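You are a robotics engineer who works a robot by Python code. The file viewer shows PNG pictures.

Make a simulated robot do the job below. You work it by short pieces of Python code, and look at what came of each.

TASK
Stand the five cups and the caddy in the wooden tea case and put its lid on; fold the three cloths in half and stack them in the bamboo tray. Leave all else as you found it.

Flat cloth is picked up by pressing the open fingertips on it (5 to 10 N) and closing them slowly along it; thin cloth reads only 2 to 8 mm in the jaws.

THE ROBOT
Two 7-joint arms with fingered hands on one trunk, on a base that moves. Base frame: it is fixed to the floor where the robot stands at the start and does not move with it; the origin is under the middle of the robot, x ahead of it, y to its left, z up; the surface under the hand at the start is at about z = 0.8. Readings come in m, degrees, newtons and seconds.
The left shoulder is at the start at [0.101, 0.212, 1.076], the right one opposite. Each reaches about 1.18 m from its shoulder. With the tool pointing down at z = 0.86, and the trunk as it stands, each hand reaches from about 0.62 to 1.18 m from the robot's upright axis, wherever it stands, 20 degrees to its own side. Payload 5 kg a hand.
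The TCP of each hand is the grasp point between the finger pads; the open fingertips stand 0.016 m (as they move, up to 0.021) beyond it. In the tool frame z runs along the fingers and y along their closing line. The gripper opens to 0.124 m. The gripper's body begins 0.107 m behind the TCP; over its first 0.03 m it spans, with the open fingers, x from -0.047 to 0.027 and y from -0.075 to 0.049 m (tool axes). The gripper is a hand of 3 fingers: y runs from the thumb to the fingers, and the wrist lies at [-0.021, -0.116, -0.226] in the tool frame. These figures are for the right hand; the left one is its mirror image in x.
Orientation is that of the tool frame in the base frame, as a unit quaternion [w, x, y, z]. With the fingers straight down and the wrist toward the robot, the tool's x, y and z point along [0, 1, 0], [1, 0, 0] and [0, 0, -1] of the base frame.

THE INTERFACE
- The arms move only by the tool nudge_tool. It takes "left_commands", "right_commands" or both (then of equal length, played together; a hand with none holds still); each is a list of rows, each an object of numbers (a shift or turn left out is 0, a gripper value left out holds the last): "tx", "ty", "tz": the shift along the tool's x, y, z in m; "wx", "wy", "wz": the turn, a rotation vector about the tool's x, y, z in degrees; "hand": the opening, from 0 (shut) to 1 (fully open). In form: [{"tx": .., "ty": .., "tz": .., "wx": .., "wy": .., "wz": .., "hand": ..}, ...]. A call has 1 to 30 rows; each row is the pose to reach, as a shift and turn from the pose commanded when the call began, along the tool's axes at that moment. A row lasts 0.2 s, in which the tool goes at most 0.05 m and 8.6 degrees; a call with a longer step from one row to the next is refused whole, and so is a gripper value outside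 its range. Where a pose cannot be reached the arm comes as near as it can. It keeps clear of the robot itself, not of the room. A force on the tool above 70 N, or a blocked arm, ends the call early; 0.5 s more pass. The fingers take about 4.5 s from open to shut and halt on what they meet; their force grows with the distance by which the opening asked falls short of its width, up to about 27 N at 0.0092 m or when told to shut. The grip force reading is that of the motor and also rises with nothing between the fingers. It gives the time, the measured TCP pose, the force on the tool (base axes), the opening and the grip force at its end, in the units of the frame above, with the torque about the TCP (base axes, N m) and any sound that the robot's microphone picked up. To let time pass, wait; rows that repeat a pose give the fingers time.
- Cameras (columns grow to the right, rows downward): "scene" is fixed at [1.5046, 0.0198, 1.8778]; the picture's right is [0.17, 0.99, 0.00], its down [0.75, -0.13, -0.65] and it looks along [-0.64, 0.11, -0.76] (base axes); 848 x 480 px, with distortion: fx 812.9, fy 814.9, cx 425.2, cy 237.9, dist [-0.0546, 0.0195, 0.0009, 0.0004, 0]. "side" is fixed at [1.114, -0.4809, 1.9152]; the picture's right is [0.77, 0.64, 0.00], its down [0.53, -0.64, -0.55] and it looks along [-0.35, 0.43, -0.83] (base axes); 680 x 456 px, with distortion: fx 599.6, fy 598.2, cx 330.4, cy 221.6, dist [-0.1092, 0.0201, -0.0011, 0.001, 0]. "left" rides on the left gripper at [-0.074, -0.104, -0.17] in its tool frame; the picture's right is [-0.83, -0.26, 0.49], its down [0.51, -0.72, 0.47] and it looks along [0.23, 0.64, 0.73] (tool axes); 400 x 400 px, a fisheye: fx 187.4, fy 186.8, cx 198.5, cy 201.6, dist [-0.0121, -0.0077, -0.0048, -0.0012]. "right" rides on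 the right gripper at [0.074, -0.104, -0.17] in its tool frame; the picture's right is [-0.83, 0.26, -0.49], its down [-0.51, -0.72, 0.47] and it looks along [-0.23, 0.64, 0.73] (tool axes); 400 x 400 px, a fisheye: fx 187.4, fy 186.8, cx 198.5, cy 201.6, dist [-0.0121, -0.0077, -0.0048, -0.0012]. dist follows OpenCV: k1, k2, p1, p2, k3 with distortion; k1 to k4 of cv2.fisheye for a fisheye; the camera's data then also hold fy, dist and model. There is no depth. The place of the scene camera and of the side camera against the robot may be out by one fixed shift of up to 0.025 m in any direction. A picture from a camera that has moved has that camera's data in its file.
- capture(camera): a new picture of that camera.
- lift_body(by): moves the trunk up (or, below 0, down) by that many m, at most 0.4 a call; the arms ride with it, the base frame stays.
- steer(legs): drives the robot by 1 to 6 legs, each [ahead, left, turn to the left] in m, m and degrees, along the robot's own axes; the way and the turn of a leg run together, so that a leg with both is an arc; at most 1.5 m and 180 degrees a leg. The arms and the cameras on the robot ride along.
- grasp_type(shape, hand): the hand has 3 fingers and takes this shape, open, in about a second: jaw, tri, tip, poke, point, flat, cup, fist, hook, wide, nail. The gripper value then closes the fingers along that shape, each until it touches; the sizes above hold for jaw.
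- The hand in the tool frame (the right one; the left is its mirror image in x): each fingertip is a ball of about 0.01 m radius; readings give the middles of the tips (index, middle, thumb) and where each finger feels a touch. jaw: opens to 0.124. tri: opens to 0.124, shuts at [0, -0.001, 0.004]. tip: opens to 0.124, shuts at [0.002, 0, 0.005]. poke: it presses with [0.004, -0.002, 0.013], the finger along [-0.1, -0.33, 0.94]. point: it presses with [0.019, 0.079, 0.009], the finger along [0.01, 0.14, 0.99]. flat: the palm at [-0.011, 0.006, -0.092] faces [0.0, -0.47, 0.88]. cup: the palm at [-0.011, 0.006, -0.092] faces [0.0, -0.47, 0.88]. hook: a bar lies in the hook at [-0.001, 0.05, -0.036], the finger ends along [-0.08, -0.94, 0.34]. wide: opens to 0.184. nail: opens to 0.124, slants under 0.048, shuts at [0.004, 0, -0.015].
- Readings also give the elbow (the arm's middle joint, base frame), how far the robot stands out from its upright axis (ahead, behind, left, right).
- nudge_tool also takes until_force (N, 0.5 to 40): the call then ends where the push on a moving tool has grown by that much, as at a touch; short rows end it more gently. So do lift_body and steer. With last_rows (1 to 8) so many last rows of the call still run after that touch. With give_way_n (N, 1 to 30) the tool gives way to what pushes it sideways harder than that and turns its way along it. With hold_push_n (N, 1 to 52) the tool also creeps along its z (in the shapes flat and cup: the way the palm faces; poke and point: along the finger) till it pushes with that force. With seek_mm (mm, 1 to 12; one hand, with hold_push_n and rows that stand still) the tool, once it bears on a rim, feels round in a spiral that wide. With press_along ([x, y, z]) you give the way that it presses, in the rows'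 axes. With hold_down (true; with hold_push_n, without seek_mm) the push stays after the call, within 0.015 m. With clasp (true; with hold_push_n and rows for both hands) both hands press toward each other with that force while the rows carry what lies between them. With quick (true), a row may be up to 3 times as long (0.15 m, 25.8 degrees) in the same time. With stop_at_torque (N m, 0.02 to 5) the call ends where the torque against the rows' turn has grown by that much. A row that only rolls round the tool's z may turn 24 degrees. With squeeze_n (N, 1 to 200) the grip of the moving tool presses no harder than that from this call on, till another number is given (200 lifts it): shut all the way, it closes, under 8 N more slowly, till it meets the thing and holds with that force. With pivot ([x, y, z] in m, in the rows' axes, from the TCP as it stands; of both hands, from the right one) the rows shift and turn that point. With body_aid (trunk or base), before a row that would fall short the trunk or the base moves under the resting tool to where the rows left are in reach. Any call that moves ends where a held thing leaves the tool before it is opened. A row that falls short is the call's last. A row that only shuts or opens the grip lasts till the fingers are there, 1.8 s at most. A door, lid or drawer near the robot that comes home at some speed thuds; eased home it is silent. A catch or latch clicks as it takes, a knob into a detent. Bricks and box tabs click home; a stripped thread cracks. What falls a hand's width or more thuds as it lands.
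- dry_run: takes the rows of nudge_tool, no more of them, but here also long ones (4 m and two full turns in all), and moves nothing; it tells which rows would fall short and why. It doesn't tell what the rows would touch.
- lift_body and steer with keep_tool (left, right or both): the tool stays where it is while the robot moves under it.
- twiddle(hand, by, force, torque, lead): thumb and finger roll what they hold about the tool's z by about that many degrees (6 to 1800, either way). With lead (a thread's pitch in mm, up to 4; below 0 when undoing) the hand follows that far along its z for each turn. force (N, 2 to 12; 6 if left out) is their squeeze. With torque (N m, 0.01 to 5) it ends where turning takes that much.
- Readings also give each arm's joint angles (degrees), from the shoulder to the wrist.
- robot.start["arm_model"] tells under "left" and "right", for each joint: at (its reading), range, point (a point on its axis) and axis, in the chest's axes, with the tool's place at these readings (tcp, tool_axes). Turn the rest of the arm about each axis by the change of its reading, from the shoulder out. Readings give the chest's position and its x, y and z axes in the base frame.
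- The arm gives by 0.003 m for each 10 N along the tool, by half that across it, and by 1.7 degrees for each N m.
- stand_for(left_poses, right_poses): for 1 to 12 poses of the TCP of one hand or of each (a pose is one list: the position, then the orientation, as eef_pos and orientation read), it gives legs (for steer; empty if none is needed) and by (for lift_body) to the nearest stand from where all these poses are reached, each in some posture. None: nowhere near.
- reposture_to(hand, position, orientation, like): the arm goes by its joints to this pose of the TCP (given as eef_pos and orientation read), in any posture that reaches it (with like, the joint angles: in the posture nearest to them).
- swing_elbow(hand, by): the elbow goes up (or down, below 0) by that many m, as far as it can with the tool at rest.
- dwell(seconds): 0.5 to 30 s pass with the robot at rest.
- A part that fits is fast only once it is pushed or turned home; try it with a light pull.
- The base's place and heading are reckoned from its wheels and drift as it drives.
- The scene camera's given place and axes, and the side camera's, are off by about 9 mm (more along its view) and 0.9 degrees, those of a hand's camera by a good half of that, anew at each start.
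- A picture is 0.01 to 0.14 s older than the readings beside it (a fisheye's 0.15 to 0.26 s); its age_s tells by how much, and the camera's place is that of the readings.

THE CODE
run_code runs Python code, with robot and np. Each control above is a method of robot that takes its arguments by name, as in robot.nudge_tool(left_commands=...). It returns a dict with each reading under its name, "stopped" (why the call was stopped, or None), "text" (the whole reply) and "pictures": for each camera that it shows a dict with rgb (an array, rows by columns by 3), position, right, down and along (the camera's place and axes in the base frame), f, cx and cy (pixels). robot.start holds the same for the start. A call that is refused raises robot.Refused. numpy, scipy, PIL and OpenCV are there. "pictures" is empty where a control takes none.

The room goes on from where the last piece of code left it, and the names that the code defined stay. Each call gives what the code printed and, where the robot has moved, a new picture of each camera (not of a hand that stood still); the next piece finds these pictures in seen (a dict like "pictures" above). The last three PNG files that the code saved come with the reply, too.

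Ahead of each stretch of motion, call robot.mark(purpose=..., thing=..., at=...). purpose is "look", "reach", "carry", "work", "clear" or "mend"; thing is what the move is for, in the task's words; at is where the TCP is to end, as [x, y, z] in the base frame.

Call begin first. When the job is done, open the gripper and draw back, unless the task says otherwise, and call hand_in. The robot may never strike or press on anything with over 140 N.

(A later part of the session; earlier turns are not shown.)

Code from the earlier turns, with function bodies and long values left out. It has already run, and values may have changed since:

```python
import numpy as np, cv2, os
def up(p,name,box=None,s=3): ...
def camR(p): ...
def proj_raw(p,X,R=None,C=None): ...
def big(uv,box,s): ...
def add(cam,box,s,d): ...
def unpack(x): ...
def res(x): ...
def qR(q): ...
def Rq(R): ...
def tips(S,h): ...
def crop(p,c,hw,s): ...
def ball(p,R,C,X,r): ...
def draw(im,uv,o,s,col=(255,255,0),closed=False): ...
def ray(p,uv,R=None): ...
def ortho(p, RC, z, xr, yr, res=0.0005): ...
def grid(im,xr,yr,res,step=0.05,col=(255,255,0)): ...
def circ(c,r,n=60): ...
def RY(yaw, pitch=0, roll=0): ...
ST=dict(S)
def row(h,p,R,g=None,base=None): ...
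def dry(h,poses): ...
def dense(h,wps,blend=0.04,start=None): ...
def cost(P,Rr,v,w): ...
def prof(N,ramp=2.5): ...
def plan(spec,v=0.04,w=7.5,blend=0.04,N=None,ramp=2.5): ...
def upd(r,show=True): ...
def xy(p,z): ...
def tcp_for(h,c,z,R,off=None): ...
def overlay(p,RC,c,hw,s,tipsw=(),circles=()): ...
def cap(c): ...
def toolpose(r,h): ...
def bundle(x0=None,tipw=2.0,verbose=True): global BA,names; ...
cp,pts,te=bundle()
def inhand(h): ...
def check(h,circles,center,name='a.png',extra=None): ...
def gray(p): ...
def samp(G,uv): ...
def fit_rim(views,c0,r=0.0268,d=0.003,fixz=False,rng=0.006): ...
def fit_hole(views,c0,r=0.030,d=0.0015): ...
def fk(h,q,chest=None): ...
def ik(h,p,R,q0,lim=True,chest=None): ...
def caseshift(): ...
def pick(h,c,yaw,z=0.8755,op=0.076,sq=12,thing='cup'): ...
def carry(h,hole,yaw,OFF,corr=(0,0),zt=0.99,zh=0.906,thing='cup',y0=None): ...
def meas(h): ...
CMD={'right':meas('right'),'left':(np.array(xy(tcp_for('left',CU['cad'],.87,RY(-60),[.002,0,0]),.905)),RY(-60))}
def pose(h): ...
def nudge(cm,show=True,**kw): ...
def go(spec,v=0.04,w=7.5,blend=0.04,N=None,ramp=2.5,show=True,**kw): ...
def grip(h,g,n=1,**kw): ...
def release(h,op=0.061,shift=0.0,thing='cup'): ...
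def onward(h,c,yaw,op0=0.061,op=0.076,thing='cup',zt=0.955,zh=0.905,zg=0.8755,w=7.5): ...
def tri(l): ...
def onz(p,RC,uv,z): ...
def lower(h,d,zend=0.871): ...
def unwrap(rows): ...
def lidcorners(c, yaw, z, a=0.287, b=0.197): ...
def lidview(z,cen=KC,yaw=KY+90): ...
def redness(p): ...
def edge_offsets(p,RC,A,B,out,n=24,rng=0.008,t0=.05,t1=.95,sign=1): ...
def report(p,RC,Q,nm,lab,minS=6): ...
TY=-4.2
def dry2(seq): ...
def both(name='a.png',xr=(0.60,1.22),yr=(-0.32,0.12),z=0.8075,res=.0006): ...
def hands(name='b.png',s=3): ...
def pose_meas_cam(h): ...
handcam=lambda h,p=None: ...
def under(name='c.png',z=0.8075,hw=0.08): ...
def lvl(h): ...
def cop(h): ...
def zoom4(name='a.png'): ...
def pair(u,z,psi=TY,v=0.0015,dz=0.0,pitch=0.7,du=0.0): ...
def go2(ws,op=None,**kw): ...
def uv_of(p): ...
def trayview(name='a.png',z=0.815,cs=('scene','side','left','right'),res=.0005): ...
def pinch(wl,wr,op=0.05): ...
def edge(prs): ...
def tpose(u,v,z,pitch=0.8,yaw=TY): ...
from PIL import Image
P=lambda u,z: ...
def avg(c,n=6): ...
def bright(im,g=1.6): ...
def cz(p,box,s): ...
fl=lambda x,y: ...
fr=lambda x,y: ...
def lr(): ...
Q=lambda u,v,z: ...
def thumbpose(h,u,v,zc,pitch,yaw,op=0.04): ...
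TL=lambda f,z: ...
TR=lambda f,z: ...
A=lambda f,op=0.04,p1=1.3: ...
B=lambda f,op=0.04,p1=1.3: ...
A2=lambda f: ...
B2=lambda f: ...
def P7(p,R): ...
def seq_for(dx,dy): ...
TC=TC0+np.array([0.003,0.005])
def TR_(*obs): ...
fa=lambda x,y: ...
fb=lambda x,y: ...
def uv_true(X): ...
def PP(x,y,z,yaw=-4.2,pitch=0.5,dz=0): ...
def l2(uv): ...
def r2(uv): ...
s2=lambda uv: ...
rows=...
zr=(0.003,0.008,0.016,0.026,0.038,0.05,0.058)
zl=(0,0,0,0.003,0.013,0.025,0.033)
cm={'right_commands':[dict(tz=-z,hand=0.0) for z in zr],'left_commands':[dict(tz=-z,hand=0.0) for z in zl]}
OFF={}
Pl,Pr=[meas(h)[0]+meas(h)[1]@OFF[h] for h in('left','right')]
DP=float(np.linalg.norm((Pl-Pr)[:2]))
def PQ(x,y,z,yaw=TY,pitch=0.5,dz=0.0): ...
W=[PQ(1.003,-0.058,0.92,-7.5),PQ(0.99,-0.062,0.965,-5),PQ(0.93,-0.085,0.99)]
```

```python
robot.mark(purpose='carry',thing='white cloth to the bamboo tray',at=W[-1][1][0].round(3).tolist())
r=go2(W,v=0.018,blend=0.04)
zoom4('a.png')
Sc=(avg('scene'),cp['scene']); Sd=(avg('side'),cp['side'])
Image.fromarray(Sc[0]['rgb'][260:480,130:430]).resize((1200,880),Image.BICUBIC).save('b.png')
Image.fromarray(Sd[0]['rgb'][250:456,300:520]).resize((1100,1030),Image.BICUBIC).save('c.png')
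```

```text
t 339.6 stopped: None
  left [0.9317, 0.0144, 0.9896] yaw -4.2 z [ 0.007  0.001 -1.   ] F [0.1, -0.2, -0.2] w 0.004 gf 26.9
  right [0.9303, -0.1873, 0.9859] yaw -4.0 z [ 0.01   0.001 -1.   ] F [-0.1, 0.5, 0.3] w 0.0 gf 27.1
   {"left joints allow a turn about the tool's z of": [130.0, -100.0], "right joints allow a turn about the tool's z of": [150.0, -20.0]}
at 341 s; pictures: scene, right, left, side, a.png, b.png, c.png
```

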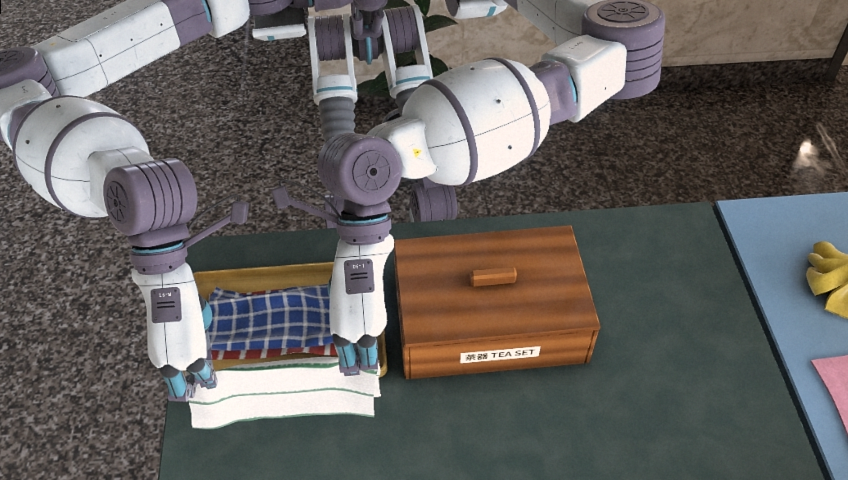

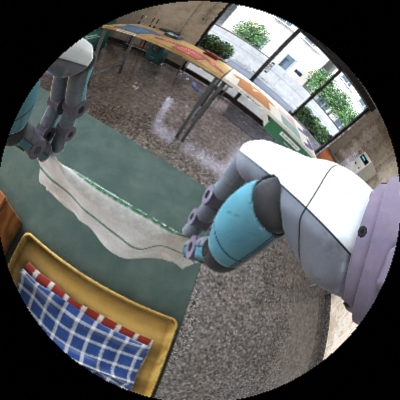

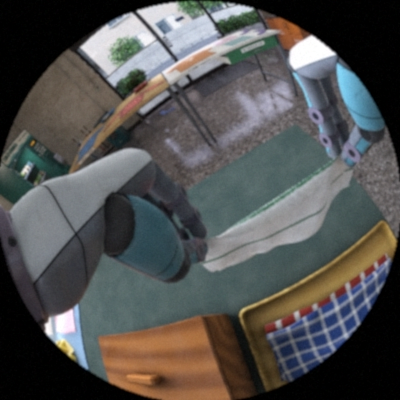

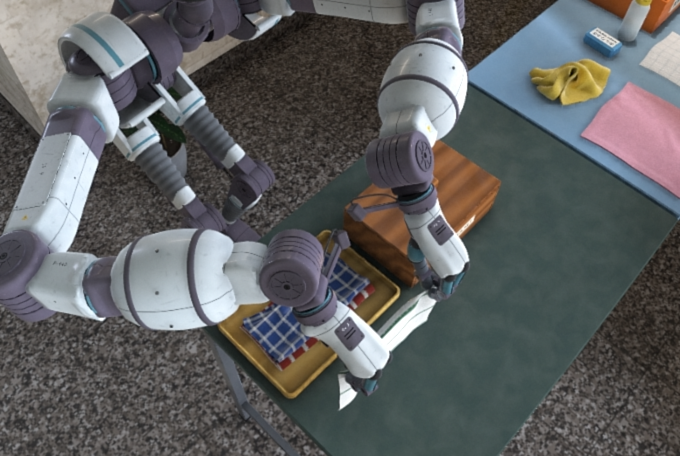

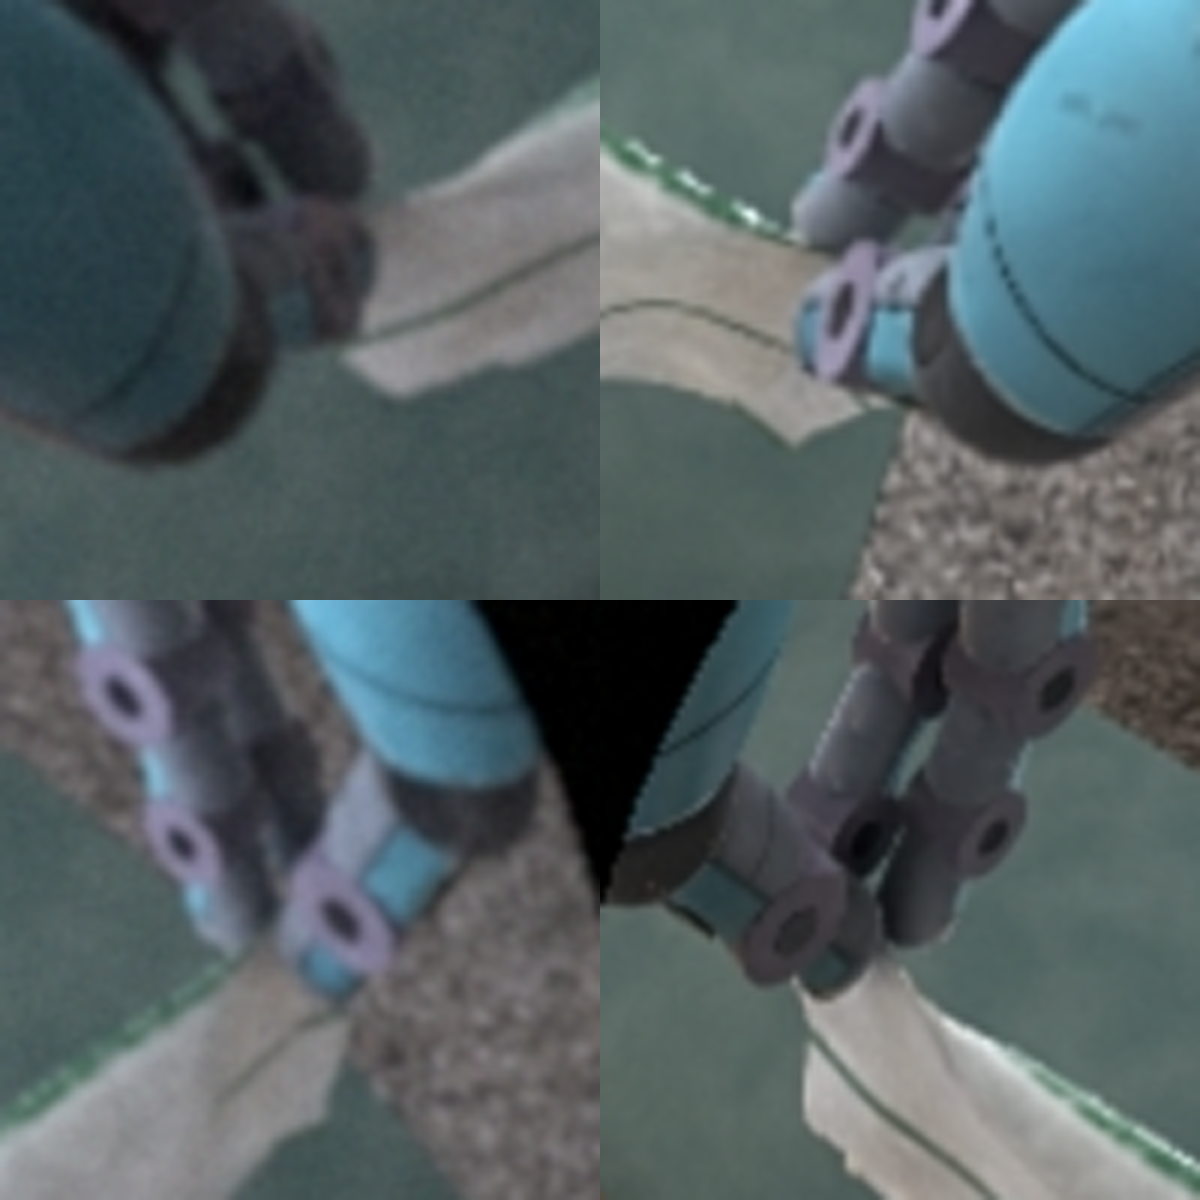

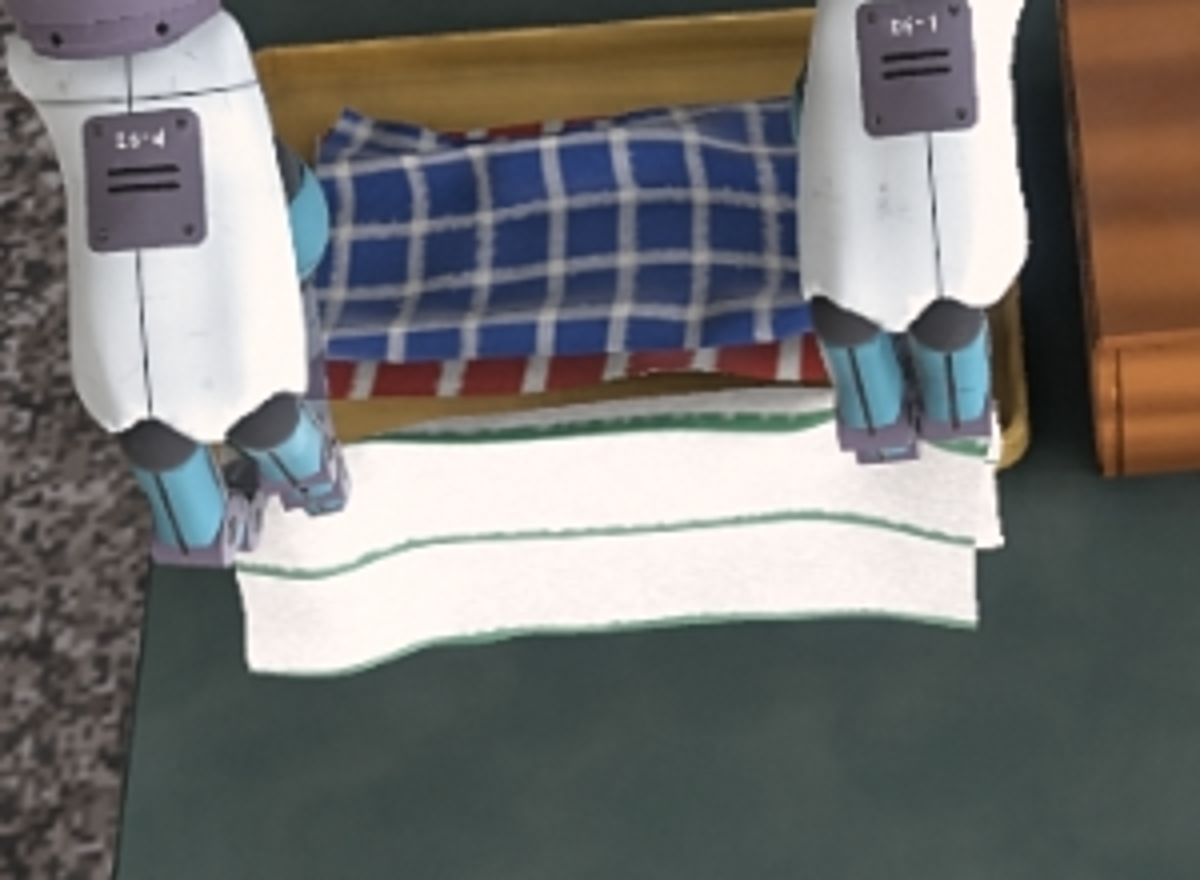

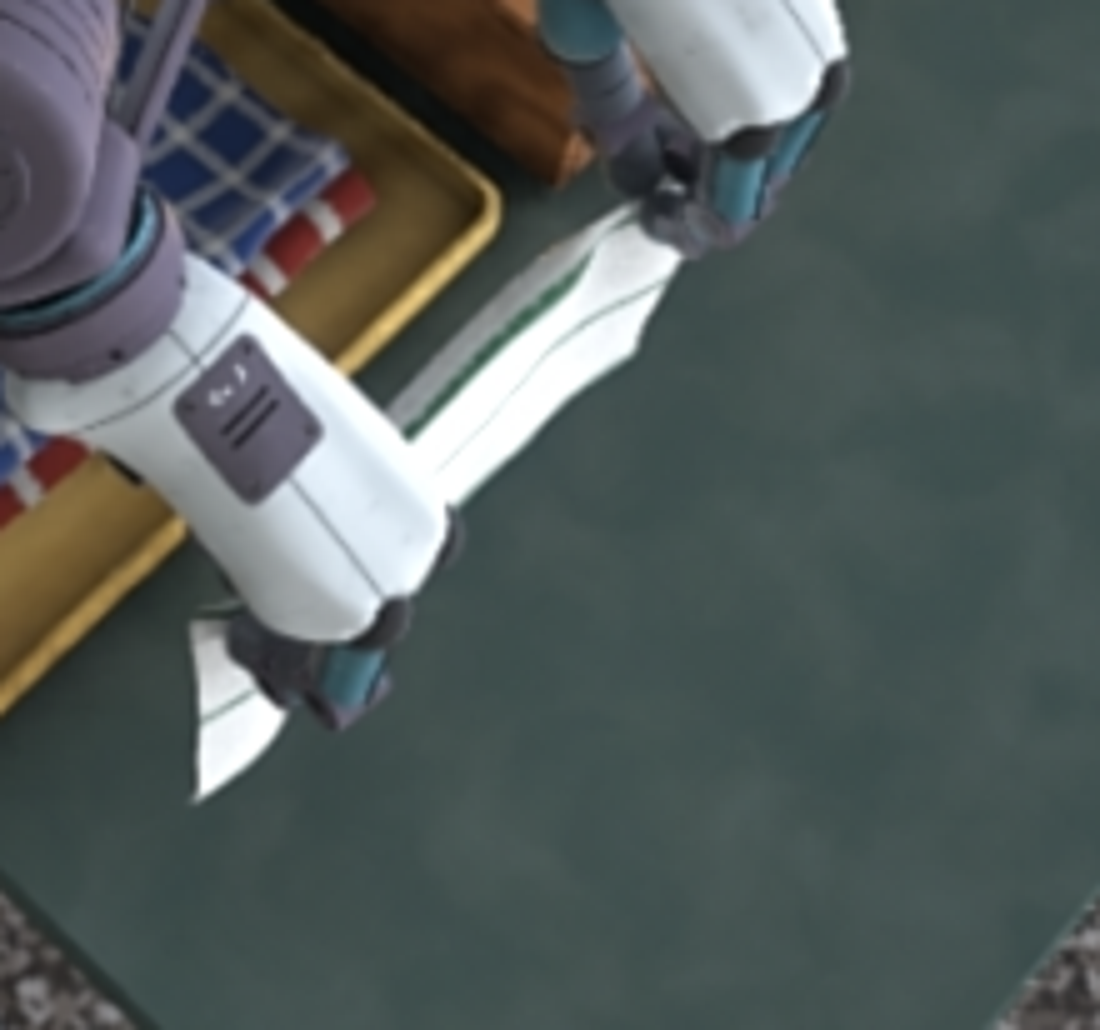

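```python
L=handcam('left'); Rr_=handcam('right')
s2=lambda uv:(130+(uv[0]+.5)/4-.5,260+(uv[1]+.5)/4-.5)
d2=lambda uv:(300+(uv[0]+.5)/5-.5,250+(uv[1]+.5)/5-.5)
print('far L',TR_((*Sc,s2((976,629))),(*Sd,d2((634,353)))))
print('far R',TR_((*Sc,s2((249,672))),(*Sd,d2((195,803)))))
print('far stripe L',TR_((*Sc,s2((972,542))),(*Sd,d2((668,284)))))
print('far stripe R',TR_((*Sc,s2((238,568))),(*Sd,d2((202,720)))))
z4=lambda c,uv:(c[0]-50+(uv[0]%600+.5)/6-.5,c[1]-50+(uv[1]%600+.5)/6-.5)
print('near L (scene,left)',TR_((*Sc,s2((1003,546))),(*L,z4((195,255),(395,398)))))
print('near L (scene,right)',TR_((*Sc,s2((1003,546))),(*Rr_,z4((55,145),(805,1120)))))
print('near L (left,right)',TR_((*L,z4((195,255),(395,398))),(*Rr_,z4((55,145),(805,1120)))))
print('near R (left,right)',TR_((*L,z4((345,150),(326,1118))),(*Rr_,z4((200,245),(795,445)))))
lr()
```

```text
far L (array([0.9424699 , 0.02710531, 0.8386526 ]), [array([ 0.1, -0.2]), array([0. , 0.2])])
far R (array([ 0.92749019, -0.22675867,  0.85877141]), [array([ 0.3, -0.4]), array([0.1, 0.4])])
far stripe L (array([0.94535584, 0.02848446, 0.90428271]), [array([-0.2,  0.4]), array([-0.1, -0.3])])
far stripe R (array([ 0.92111632, -0.21722553,  0.91831877]), [array([ 0.2, -0.3]), array([0. , 0.3])])
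near L (scene,left) (array([0.93658075, 0.04367996, 0.88734881]), [array([ 2.7, -1.7]), array([ 2. , -1.8])])
near L (scene,right) (array([0.9366579 , 0.04652271, 0.89468959]), [array([ 4.5, -4.6]), array([4.7, 0.9])])
near L (left,right) (array([0.91854988, 0.03198753, 0.93127171]), [array([-0.1, -0.2]), array([-0.1,  0.2])])
near R (left,right) (array([ 0.91747126, -0.21321561,  0.89011968]), [array([-0.3, -0.5]), array([-0.2,  0.6])])
at 341 s; pictures: l.png, r.png
```

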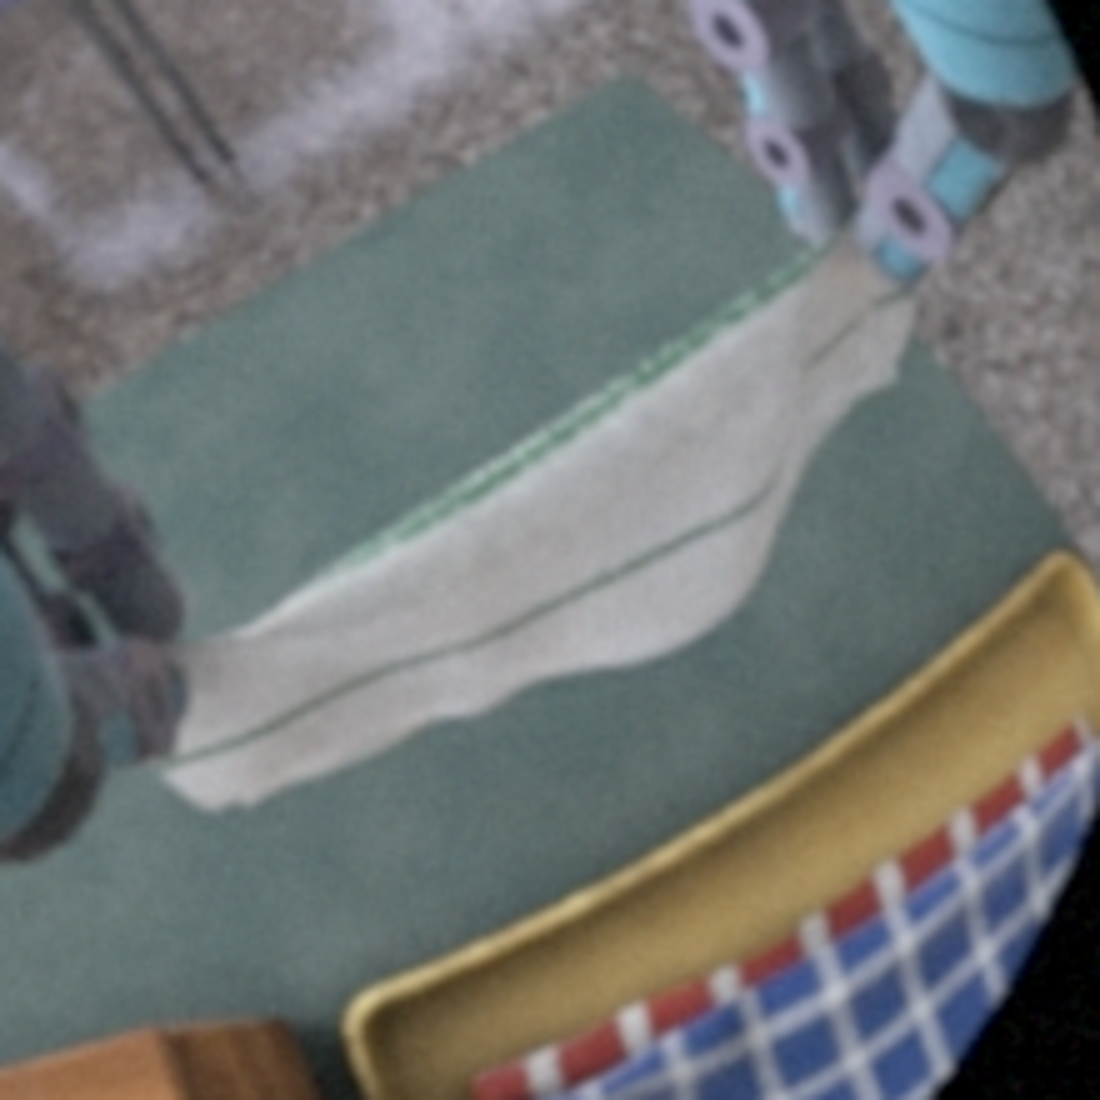

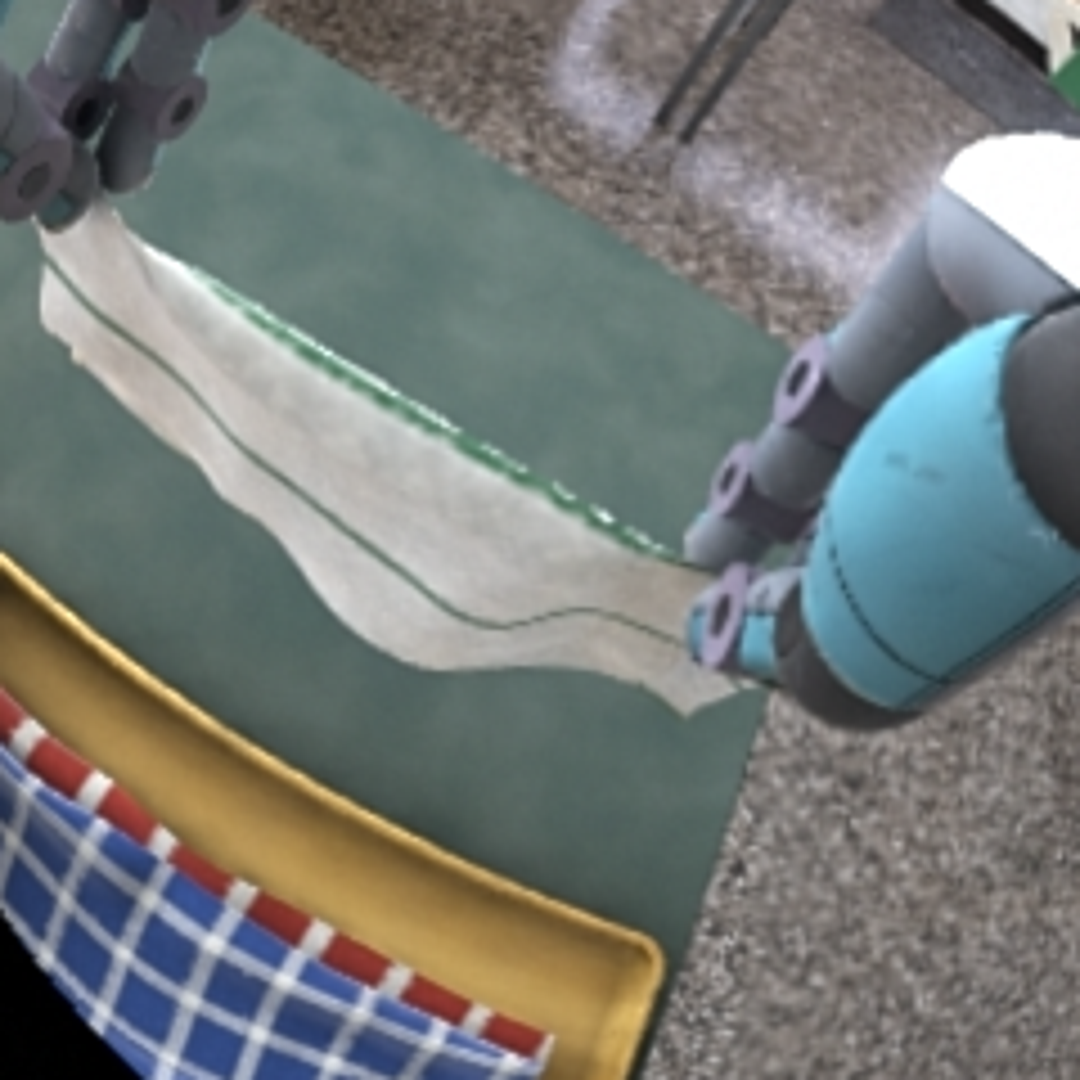

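```python
La=(avg('left',10),L[1]); Ra=(avg('right',6),Rr_[1])
def mark_on(C,c,hw,s,pts):
    im,(x0,y0)=crop(dict(rgb=bright(C[0]['rgb'],1.3)),c,hw,s); im=im.copy()
    for X,lab,col in pts:
        uv=proj_raw(C[0],np.array(X),*C[1])[0]; q=(int((uv[0]-x0+.5)*s),int((uv[1]-y0+.5)*s))
        cv2.circle(im,q,3,col,-1); cv2.putText(im,lab,(q[0]+4,q[1]),0,0.4,col,1)
    return im
pts=[(onz(*Sc,np.array(s2((1003,546))),z)[0],'%.2f'%z,(255,0,0)) for z in np.arange(0.85,0.911,0.01)]
for p in pts: print(p[0].round(4))
pts+=[((0.9425,0.0271,0.8387),'farL',(0,0,255)),((0.9275,-0.2268,0.8588),'farR',(0,0,255))]
a=mark_on(La,(215,262),25,12,pts); b=mark_on(Ra,(48,175),25,12,pts); c=mark_on(La,(342,182),25,12,pts); d=mark_on(Ra,(182,260),25,12,pts)
Image.fromarray(np.vstack([np.hstack([a,b]),np.hstack([c,d])])).save('a.png')
Image.fromarray(Sc[0]['rgb'][345:425,335:400]).resize((780,960),Image.BICUBIC).save('b.png')
```

```text
[0.9175 0.0406 0.85  ]
[0.9232 0.0403 0.86  ]
[0.9288 0.0401 0.87  ]
[0.9344 0.0398 0.88  ]
[0.94   0.0395 0.89  ]
[0.9457 0.0393 0.9   ]
[0.9513 0.039  0.91  ]
at 341 s; pictures: a.png, b.png
```

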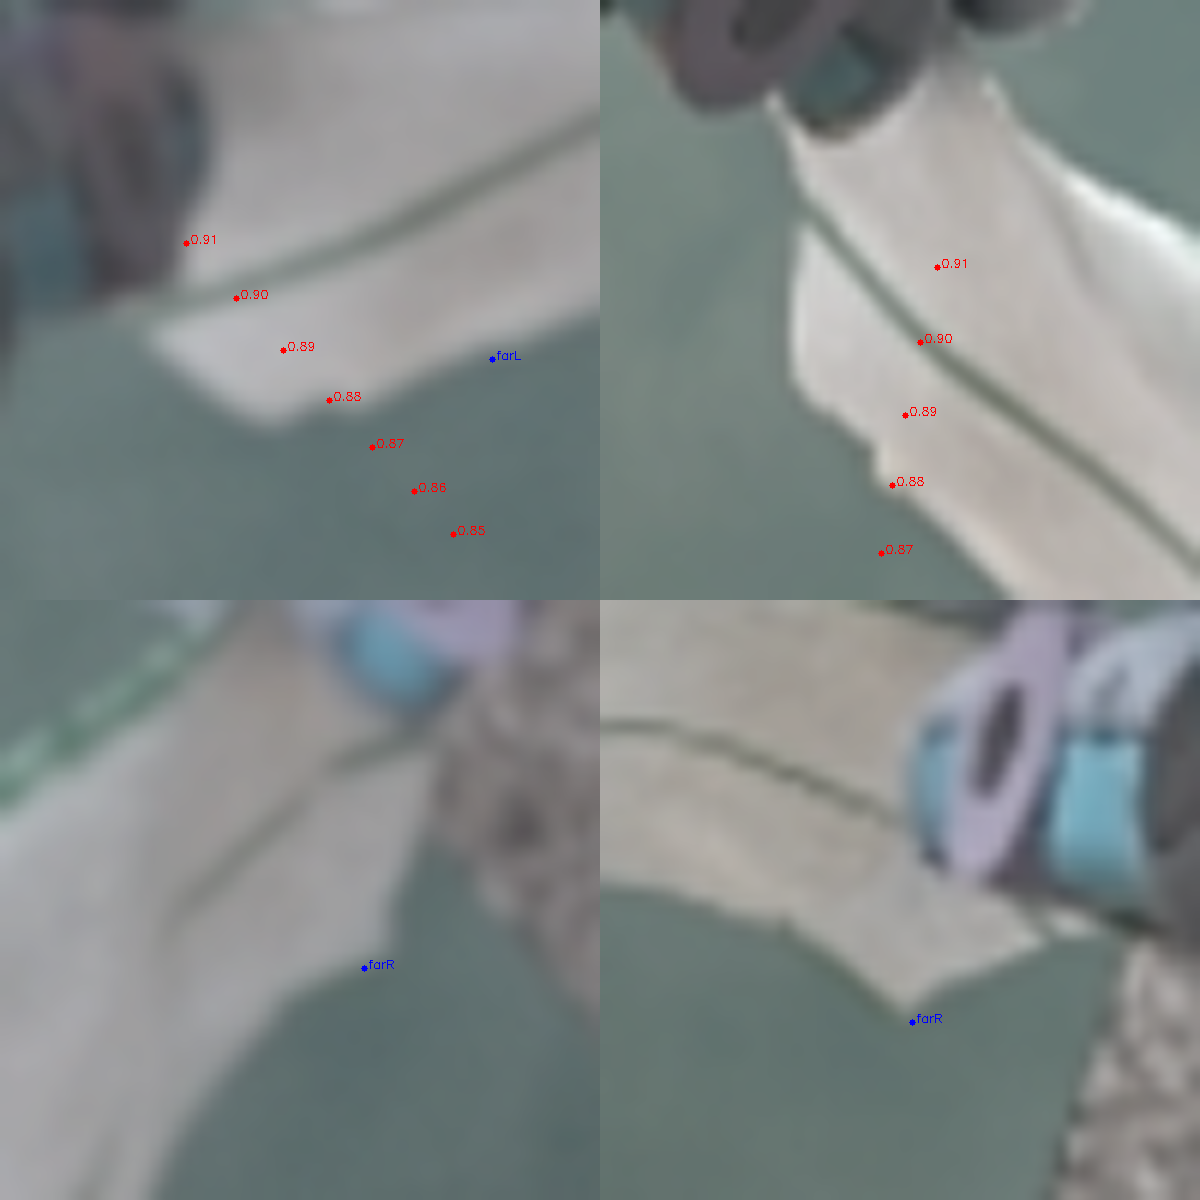

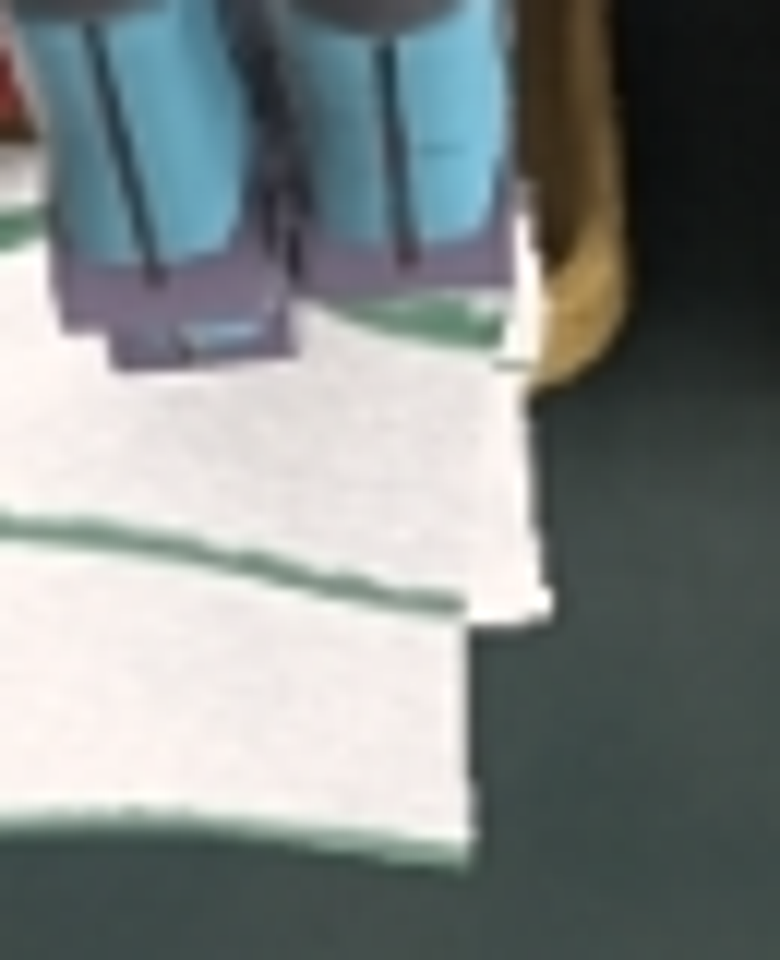

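```python
a_=np.radians(TY); E1=np.array([np.cos(a_),np.sin(a_)]); E2=np.array([-E1[1],E1[0]])
def PU(ul,zl,ur,zr,v=0.001,pitch=0.5,slack=0.0):
    """pinch points at tray coords; keeps their 3D distance"""
    dv=np.sqrt((DP-slack)**2-(ul-ur)**2-(zl-zr)**2); R=RY(TY,pitch); out=[]
    for h,s,u,z in(('left',1,ul,zl),('right',-1,ur,zr)):
        o=R@OFF[h]; out.append((np.array([*(TC+u*E1+(v+s*dv/2)*E2-o[:2]),z]),R))
    return tuple(out)
W=[PU(0.15,1.008,0.15,0.994),PU(-0.076,1.008,-0.076,0.994),PU(-0.078,0.982,-0.078,0.968)]
for w in W+[PU(-0.07,0.93,-0.07,0.945),PU(0.026,0.85,0.042,0.85)]: print(w[0][0].round(4),w[1][0].round(4))
cm={h+'_commands':[row(h,*w[i]) for w in W+[PU(-0.07,0.93,-0.07,0.945),PU(0.026,0.85,0.042,0.85)]] for i,h in enumerate(('left','right'))}
print(robot.dry_run(**cm)['text'])
trayview('a.png',0.825)
```

```text
[0.8959 0.0023 1.008 ] [ 0.896  -0.1989  0.994 ]
[0.6705 0.0189 1.008 ] [ 0.6707 -0.1824  0.994 ]
[0.6685 0.019  0.982 ] [ 0.6687 -0.1822  0.968 ]
[0.6765 0.0184 0.93  ] [ 0.6766 -0.1828  0.945 ]
[0.7722 0.0113 0.85  ] [ 0.7883 -0.1909  0.85  ]
every row is in reach
left fingertips at the last pose, as now bent (base frame): [[0.787, 0.002, 0.846], [0.767, 0.025, 0.849], [0.769, 0.009, 0.85]]
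right fingertips at the last pose, as now bent (base frame): [[0.79, -0.183, 0.841], [0.787, -0.208, 0.841], [0.77, -0.189, 0.842]]
at 341 s; pictures: scene, side, a.png
```

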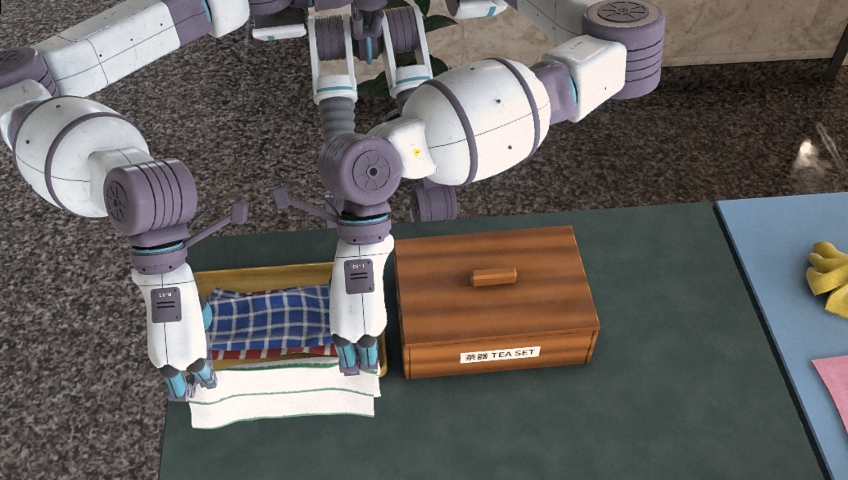

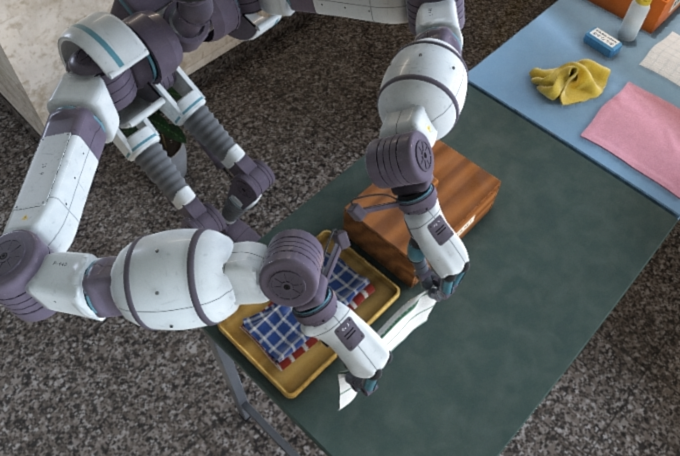

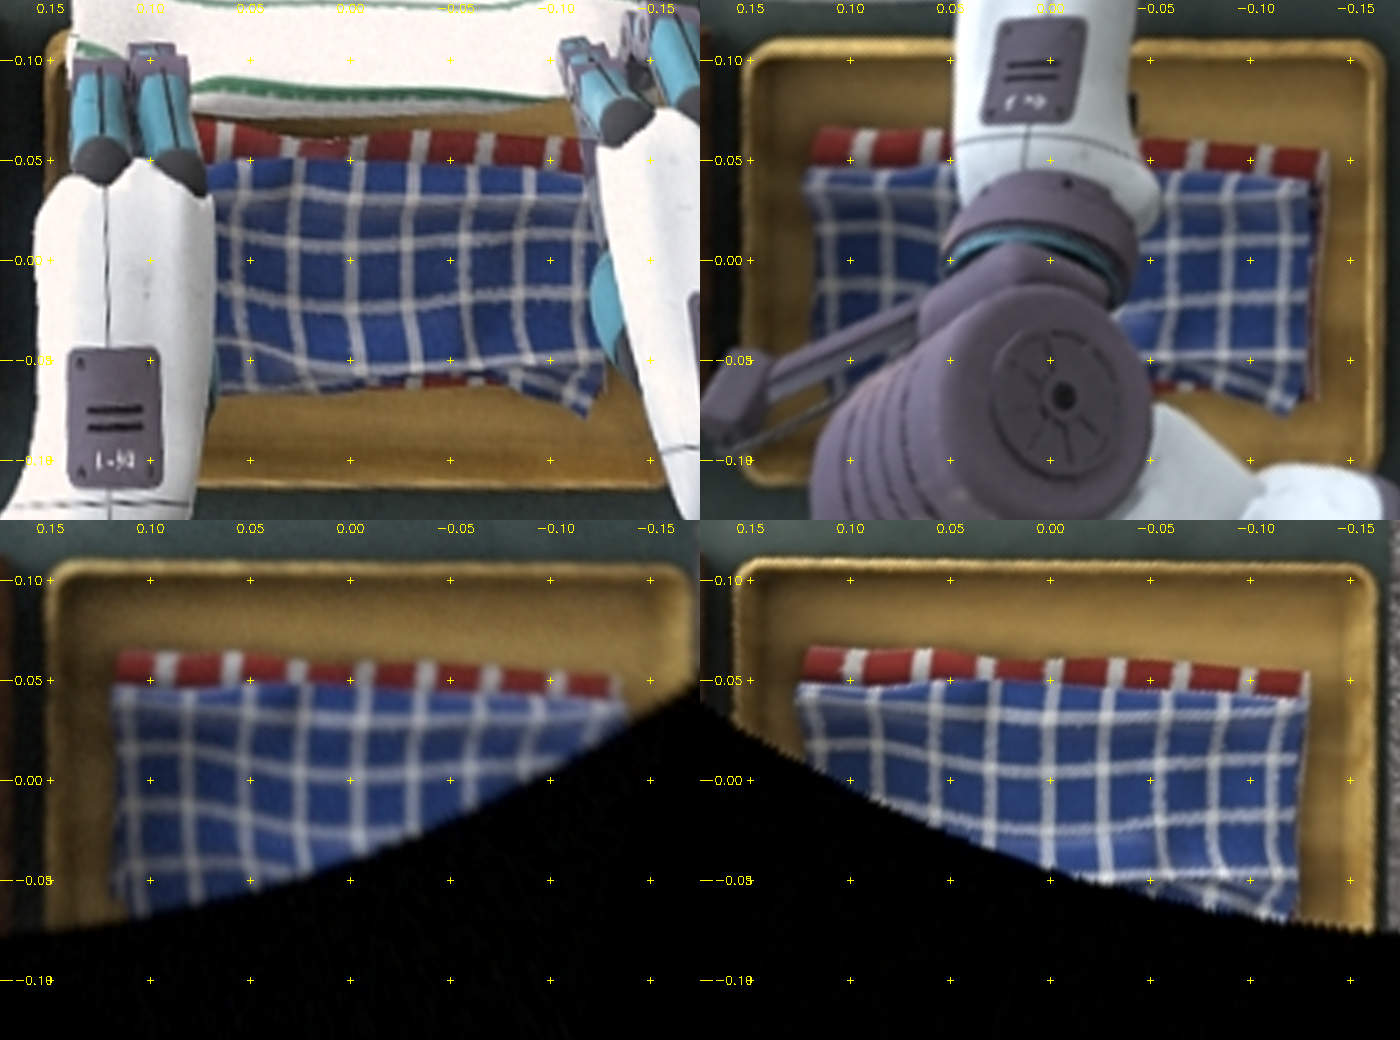

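```python
for h in('left','right'): CMD[h]=meas(h)
W=[PU(0.14,1.007,0.14,0.989),PU(-0.072,1.007,-0.072,0.989),PU(-0.074,0.982,-0.074,0.964)]
robot.mark(purpose='carry',thing='white cloth onto the stack in the bamboo tray',at=W[-1][1][0].round(3).tolist())
r=go2(W,v=0.022,blend=0.03,ramp=4)
def views():
    global Sc,Sd,L,Rr_
    Sc=(avg('scene'),cp['scene']); Sd=(avg('side'),cp['side']); L=handcam('left'); Rr_=handcam('right')
    a=Image.fromarray(Sc[0]['rgb'][180:400,150:430]).resize((1120,880),Image.BICUBIC); a.save('b.png')
    Image.fromarray(Sd[0]['rgb'][200:410,200:420]).resize((1100,1050),Image.BICUBIC).save('c.png')
    l=Image.fromarray(bright(avg('left',4)['rgb'],1.3)).crop((170,110,390,330)).resize((880,880),Image.BICUBIC)
    r_=Image.fromarray(bright(Rr_[0]['rgb'],1.15)).crop((20,110,240,330)).resize((880,880),Image.BICUBIC)
    Image.fromarray(np.hstack([np.array(l),np.array(r_)])).save('a.png')
s2=lambda uv:(150+(uv[0]+.5)/4-.5,180+(uv[1]+.5)/4-.5)
d2=lambda uv:(200+(uv[0]+.5)/5-.5,200+(uv[1]+.5)/5-.5)
l2=lambda uv:(170+(uv[0]+.5)/4-.5,110+(uv[1]+.5)/4-.5)
r2=lambda uv:(20+(uv[0]-880+.5)/4-.5,110+(uv[1]+.5)/4-.5)
def UV(X): return np.round([(X[:2]-TC)@E1,(X[:2]-TC)@E2,X[2]],4)
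views()
```

```text
t 344.9 stopped: None
  left [0.6718, 0.0188, 0.9823] yaw -4.2 z [ 0.008 -0.    -1.   ] F [0.2, -0.3, -0.1] w 0.004 gf 27.3
  right [0.6732, -0.1809, 0.9634] yaw -4.5 z [ 0.009  0.002 -1.   ] F [-0.3, 0.6, 0.6] w 0.0 gf 26.9
   {"left joints allow a turn about the tool's z of": [250.0, -100.0], "right joints allow a turn about the tool's z of": [300.0, -40.0]}
at 347 s; pictures: scene, right, left, side, b.png, c.png, a.png
```

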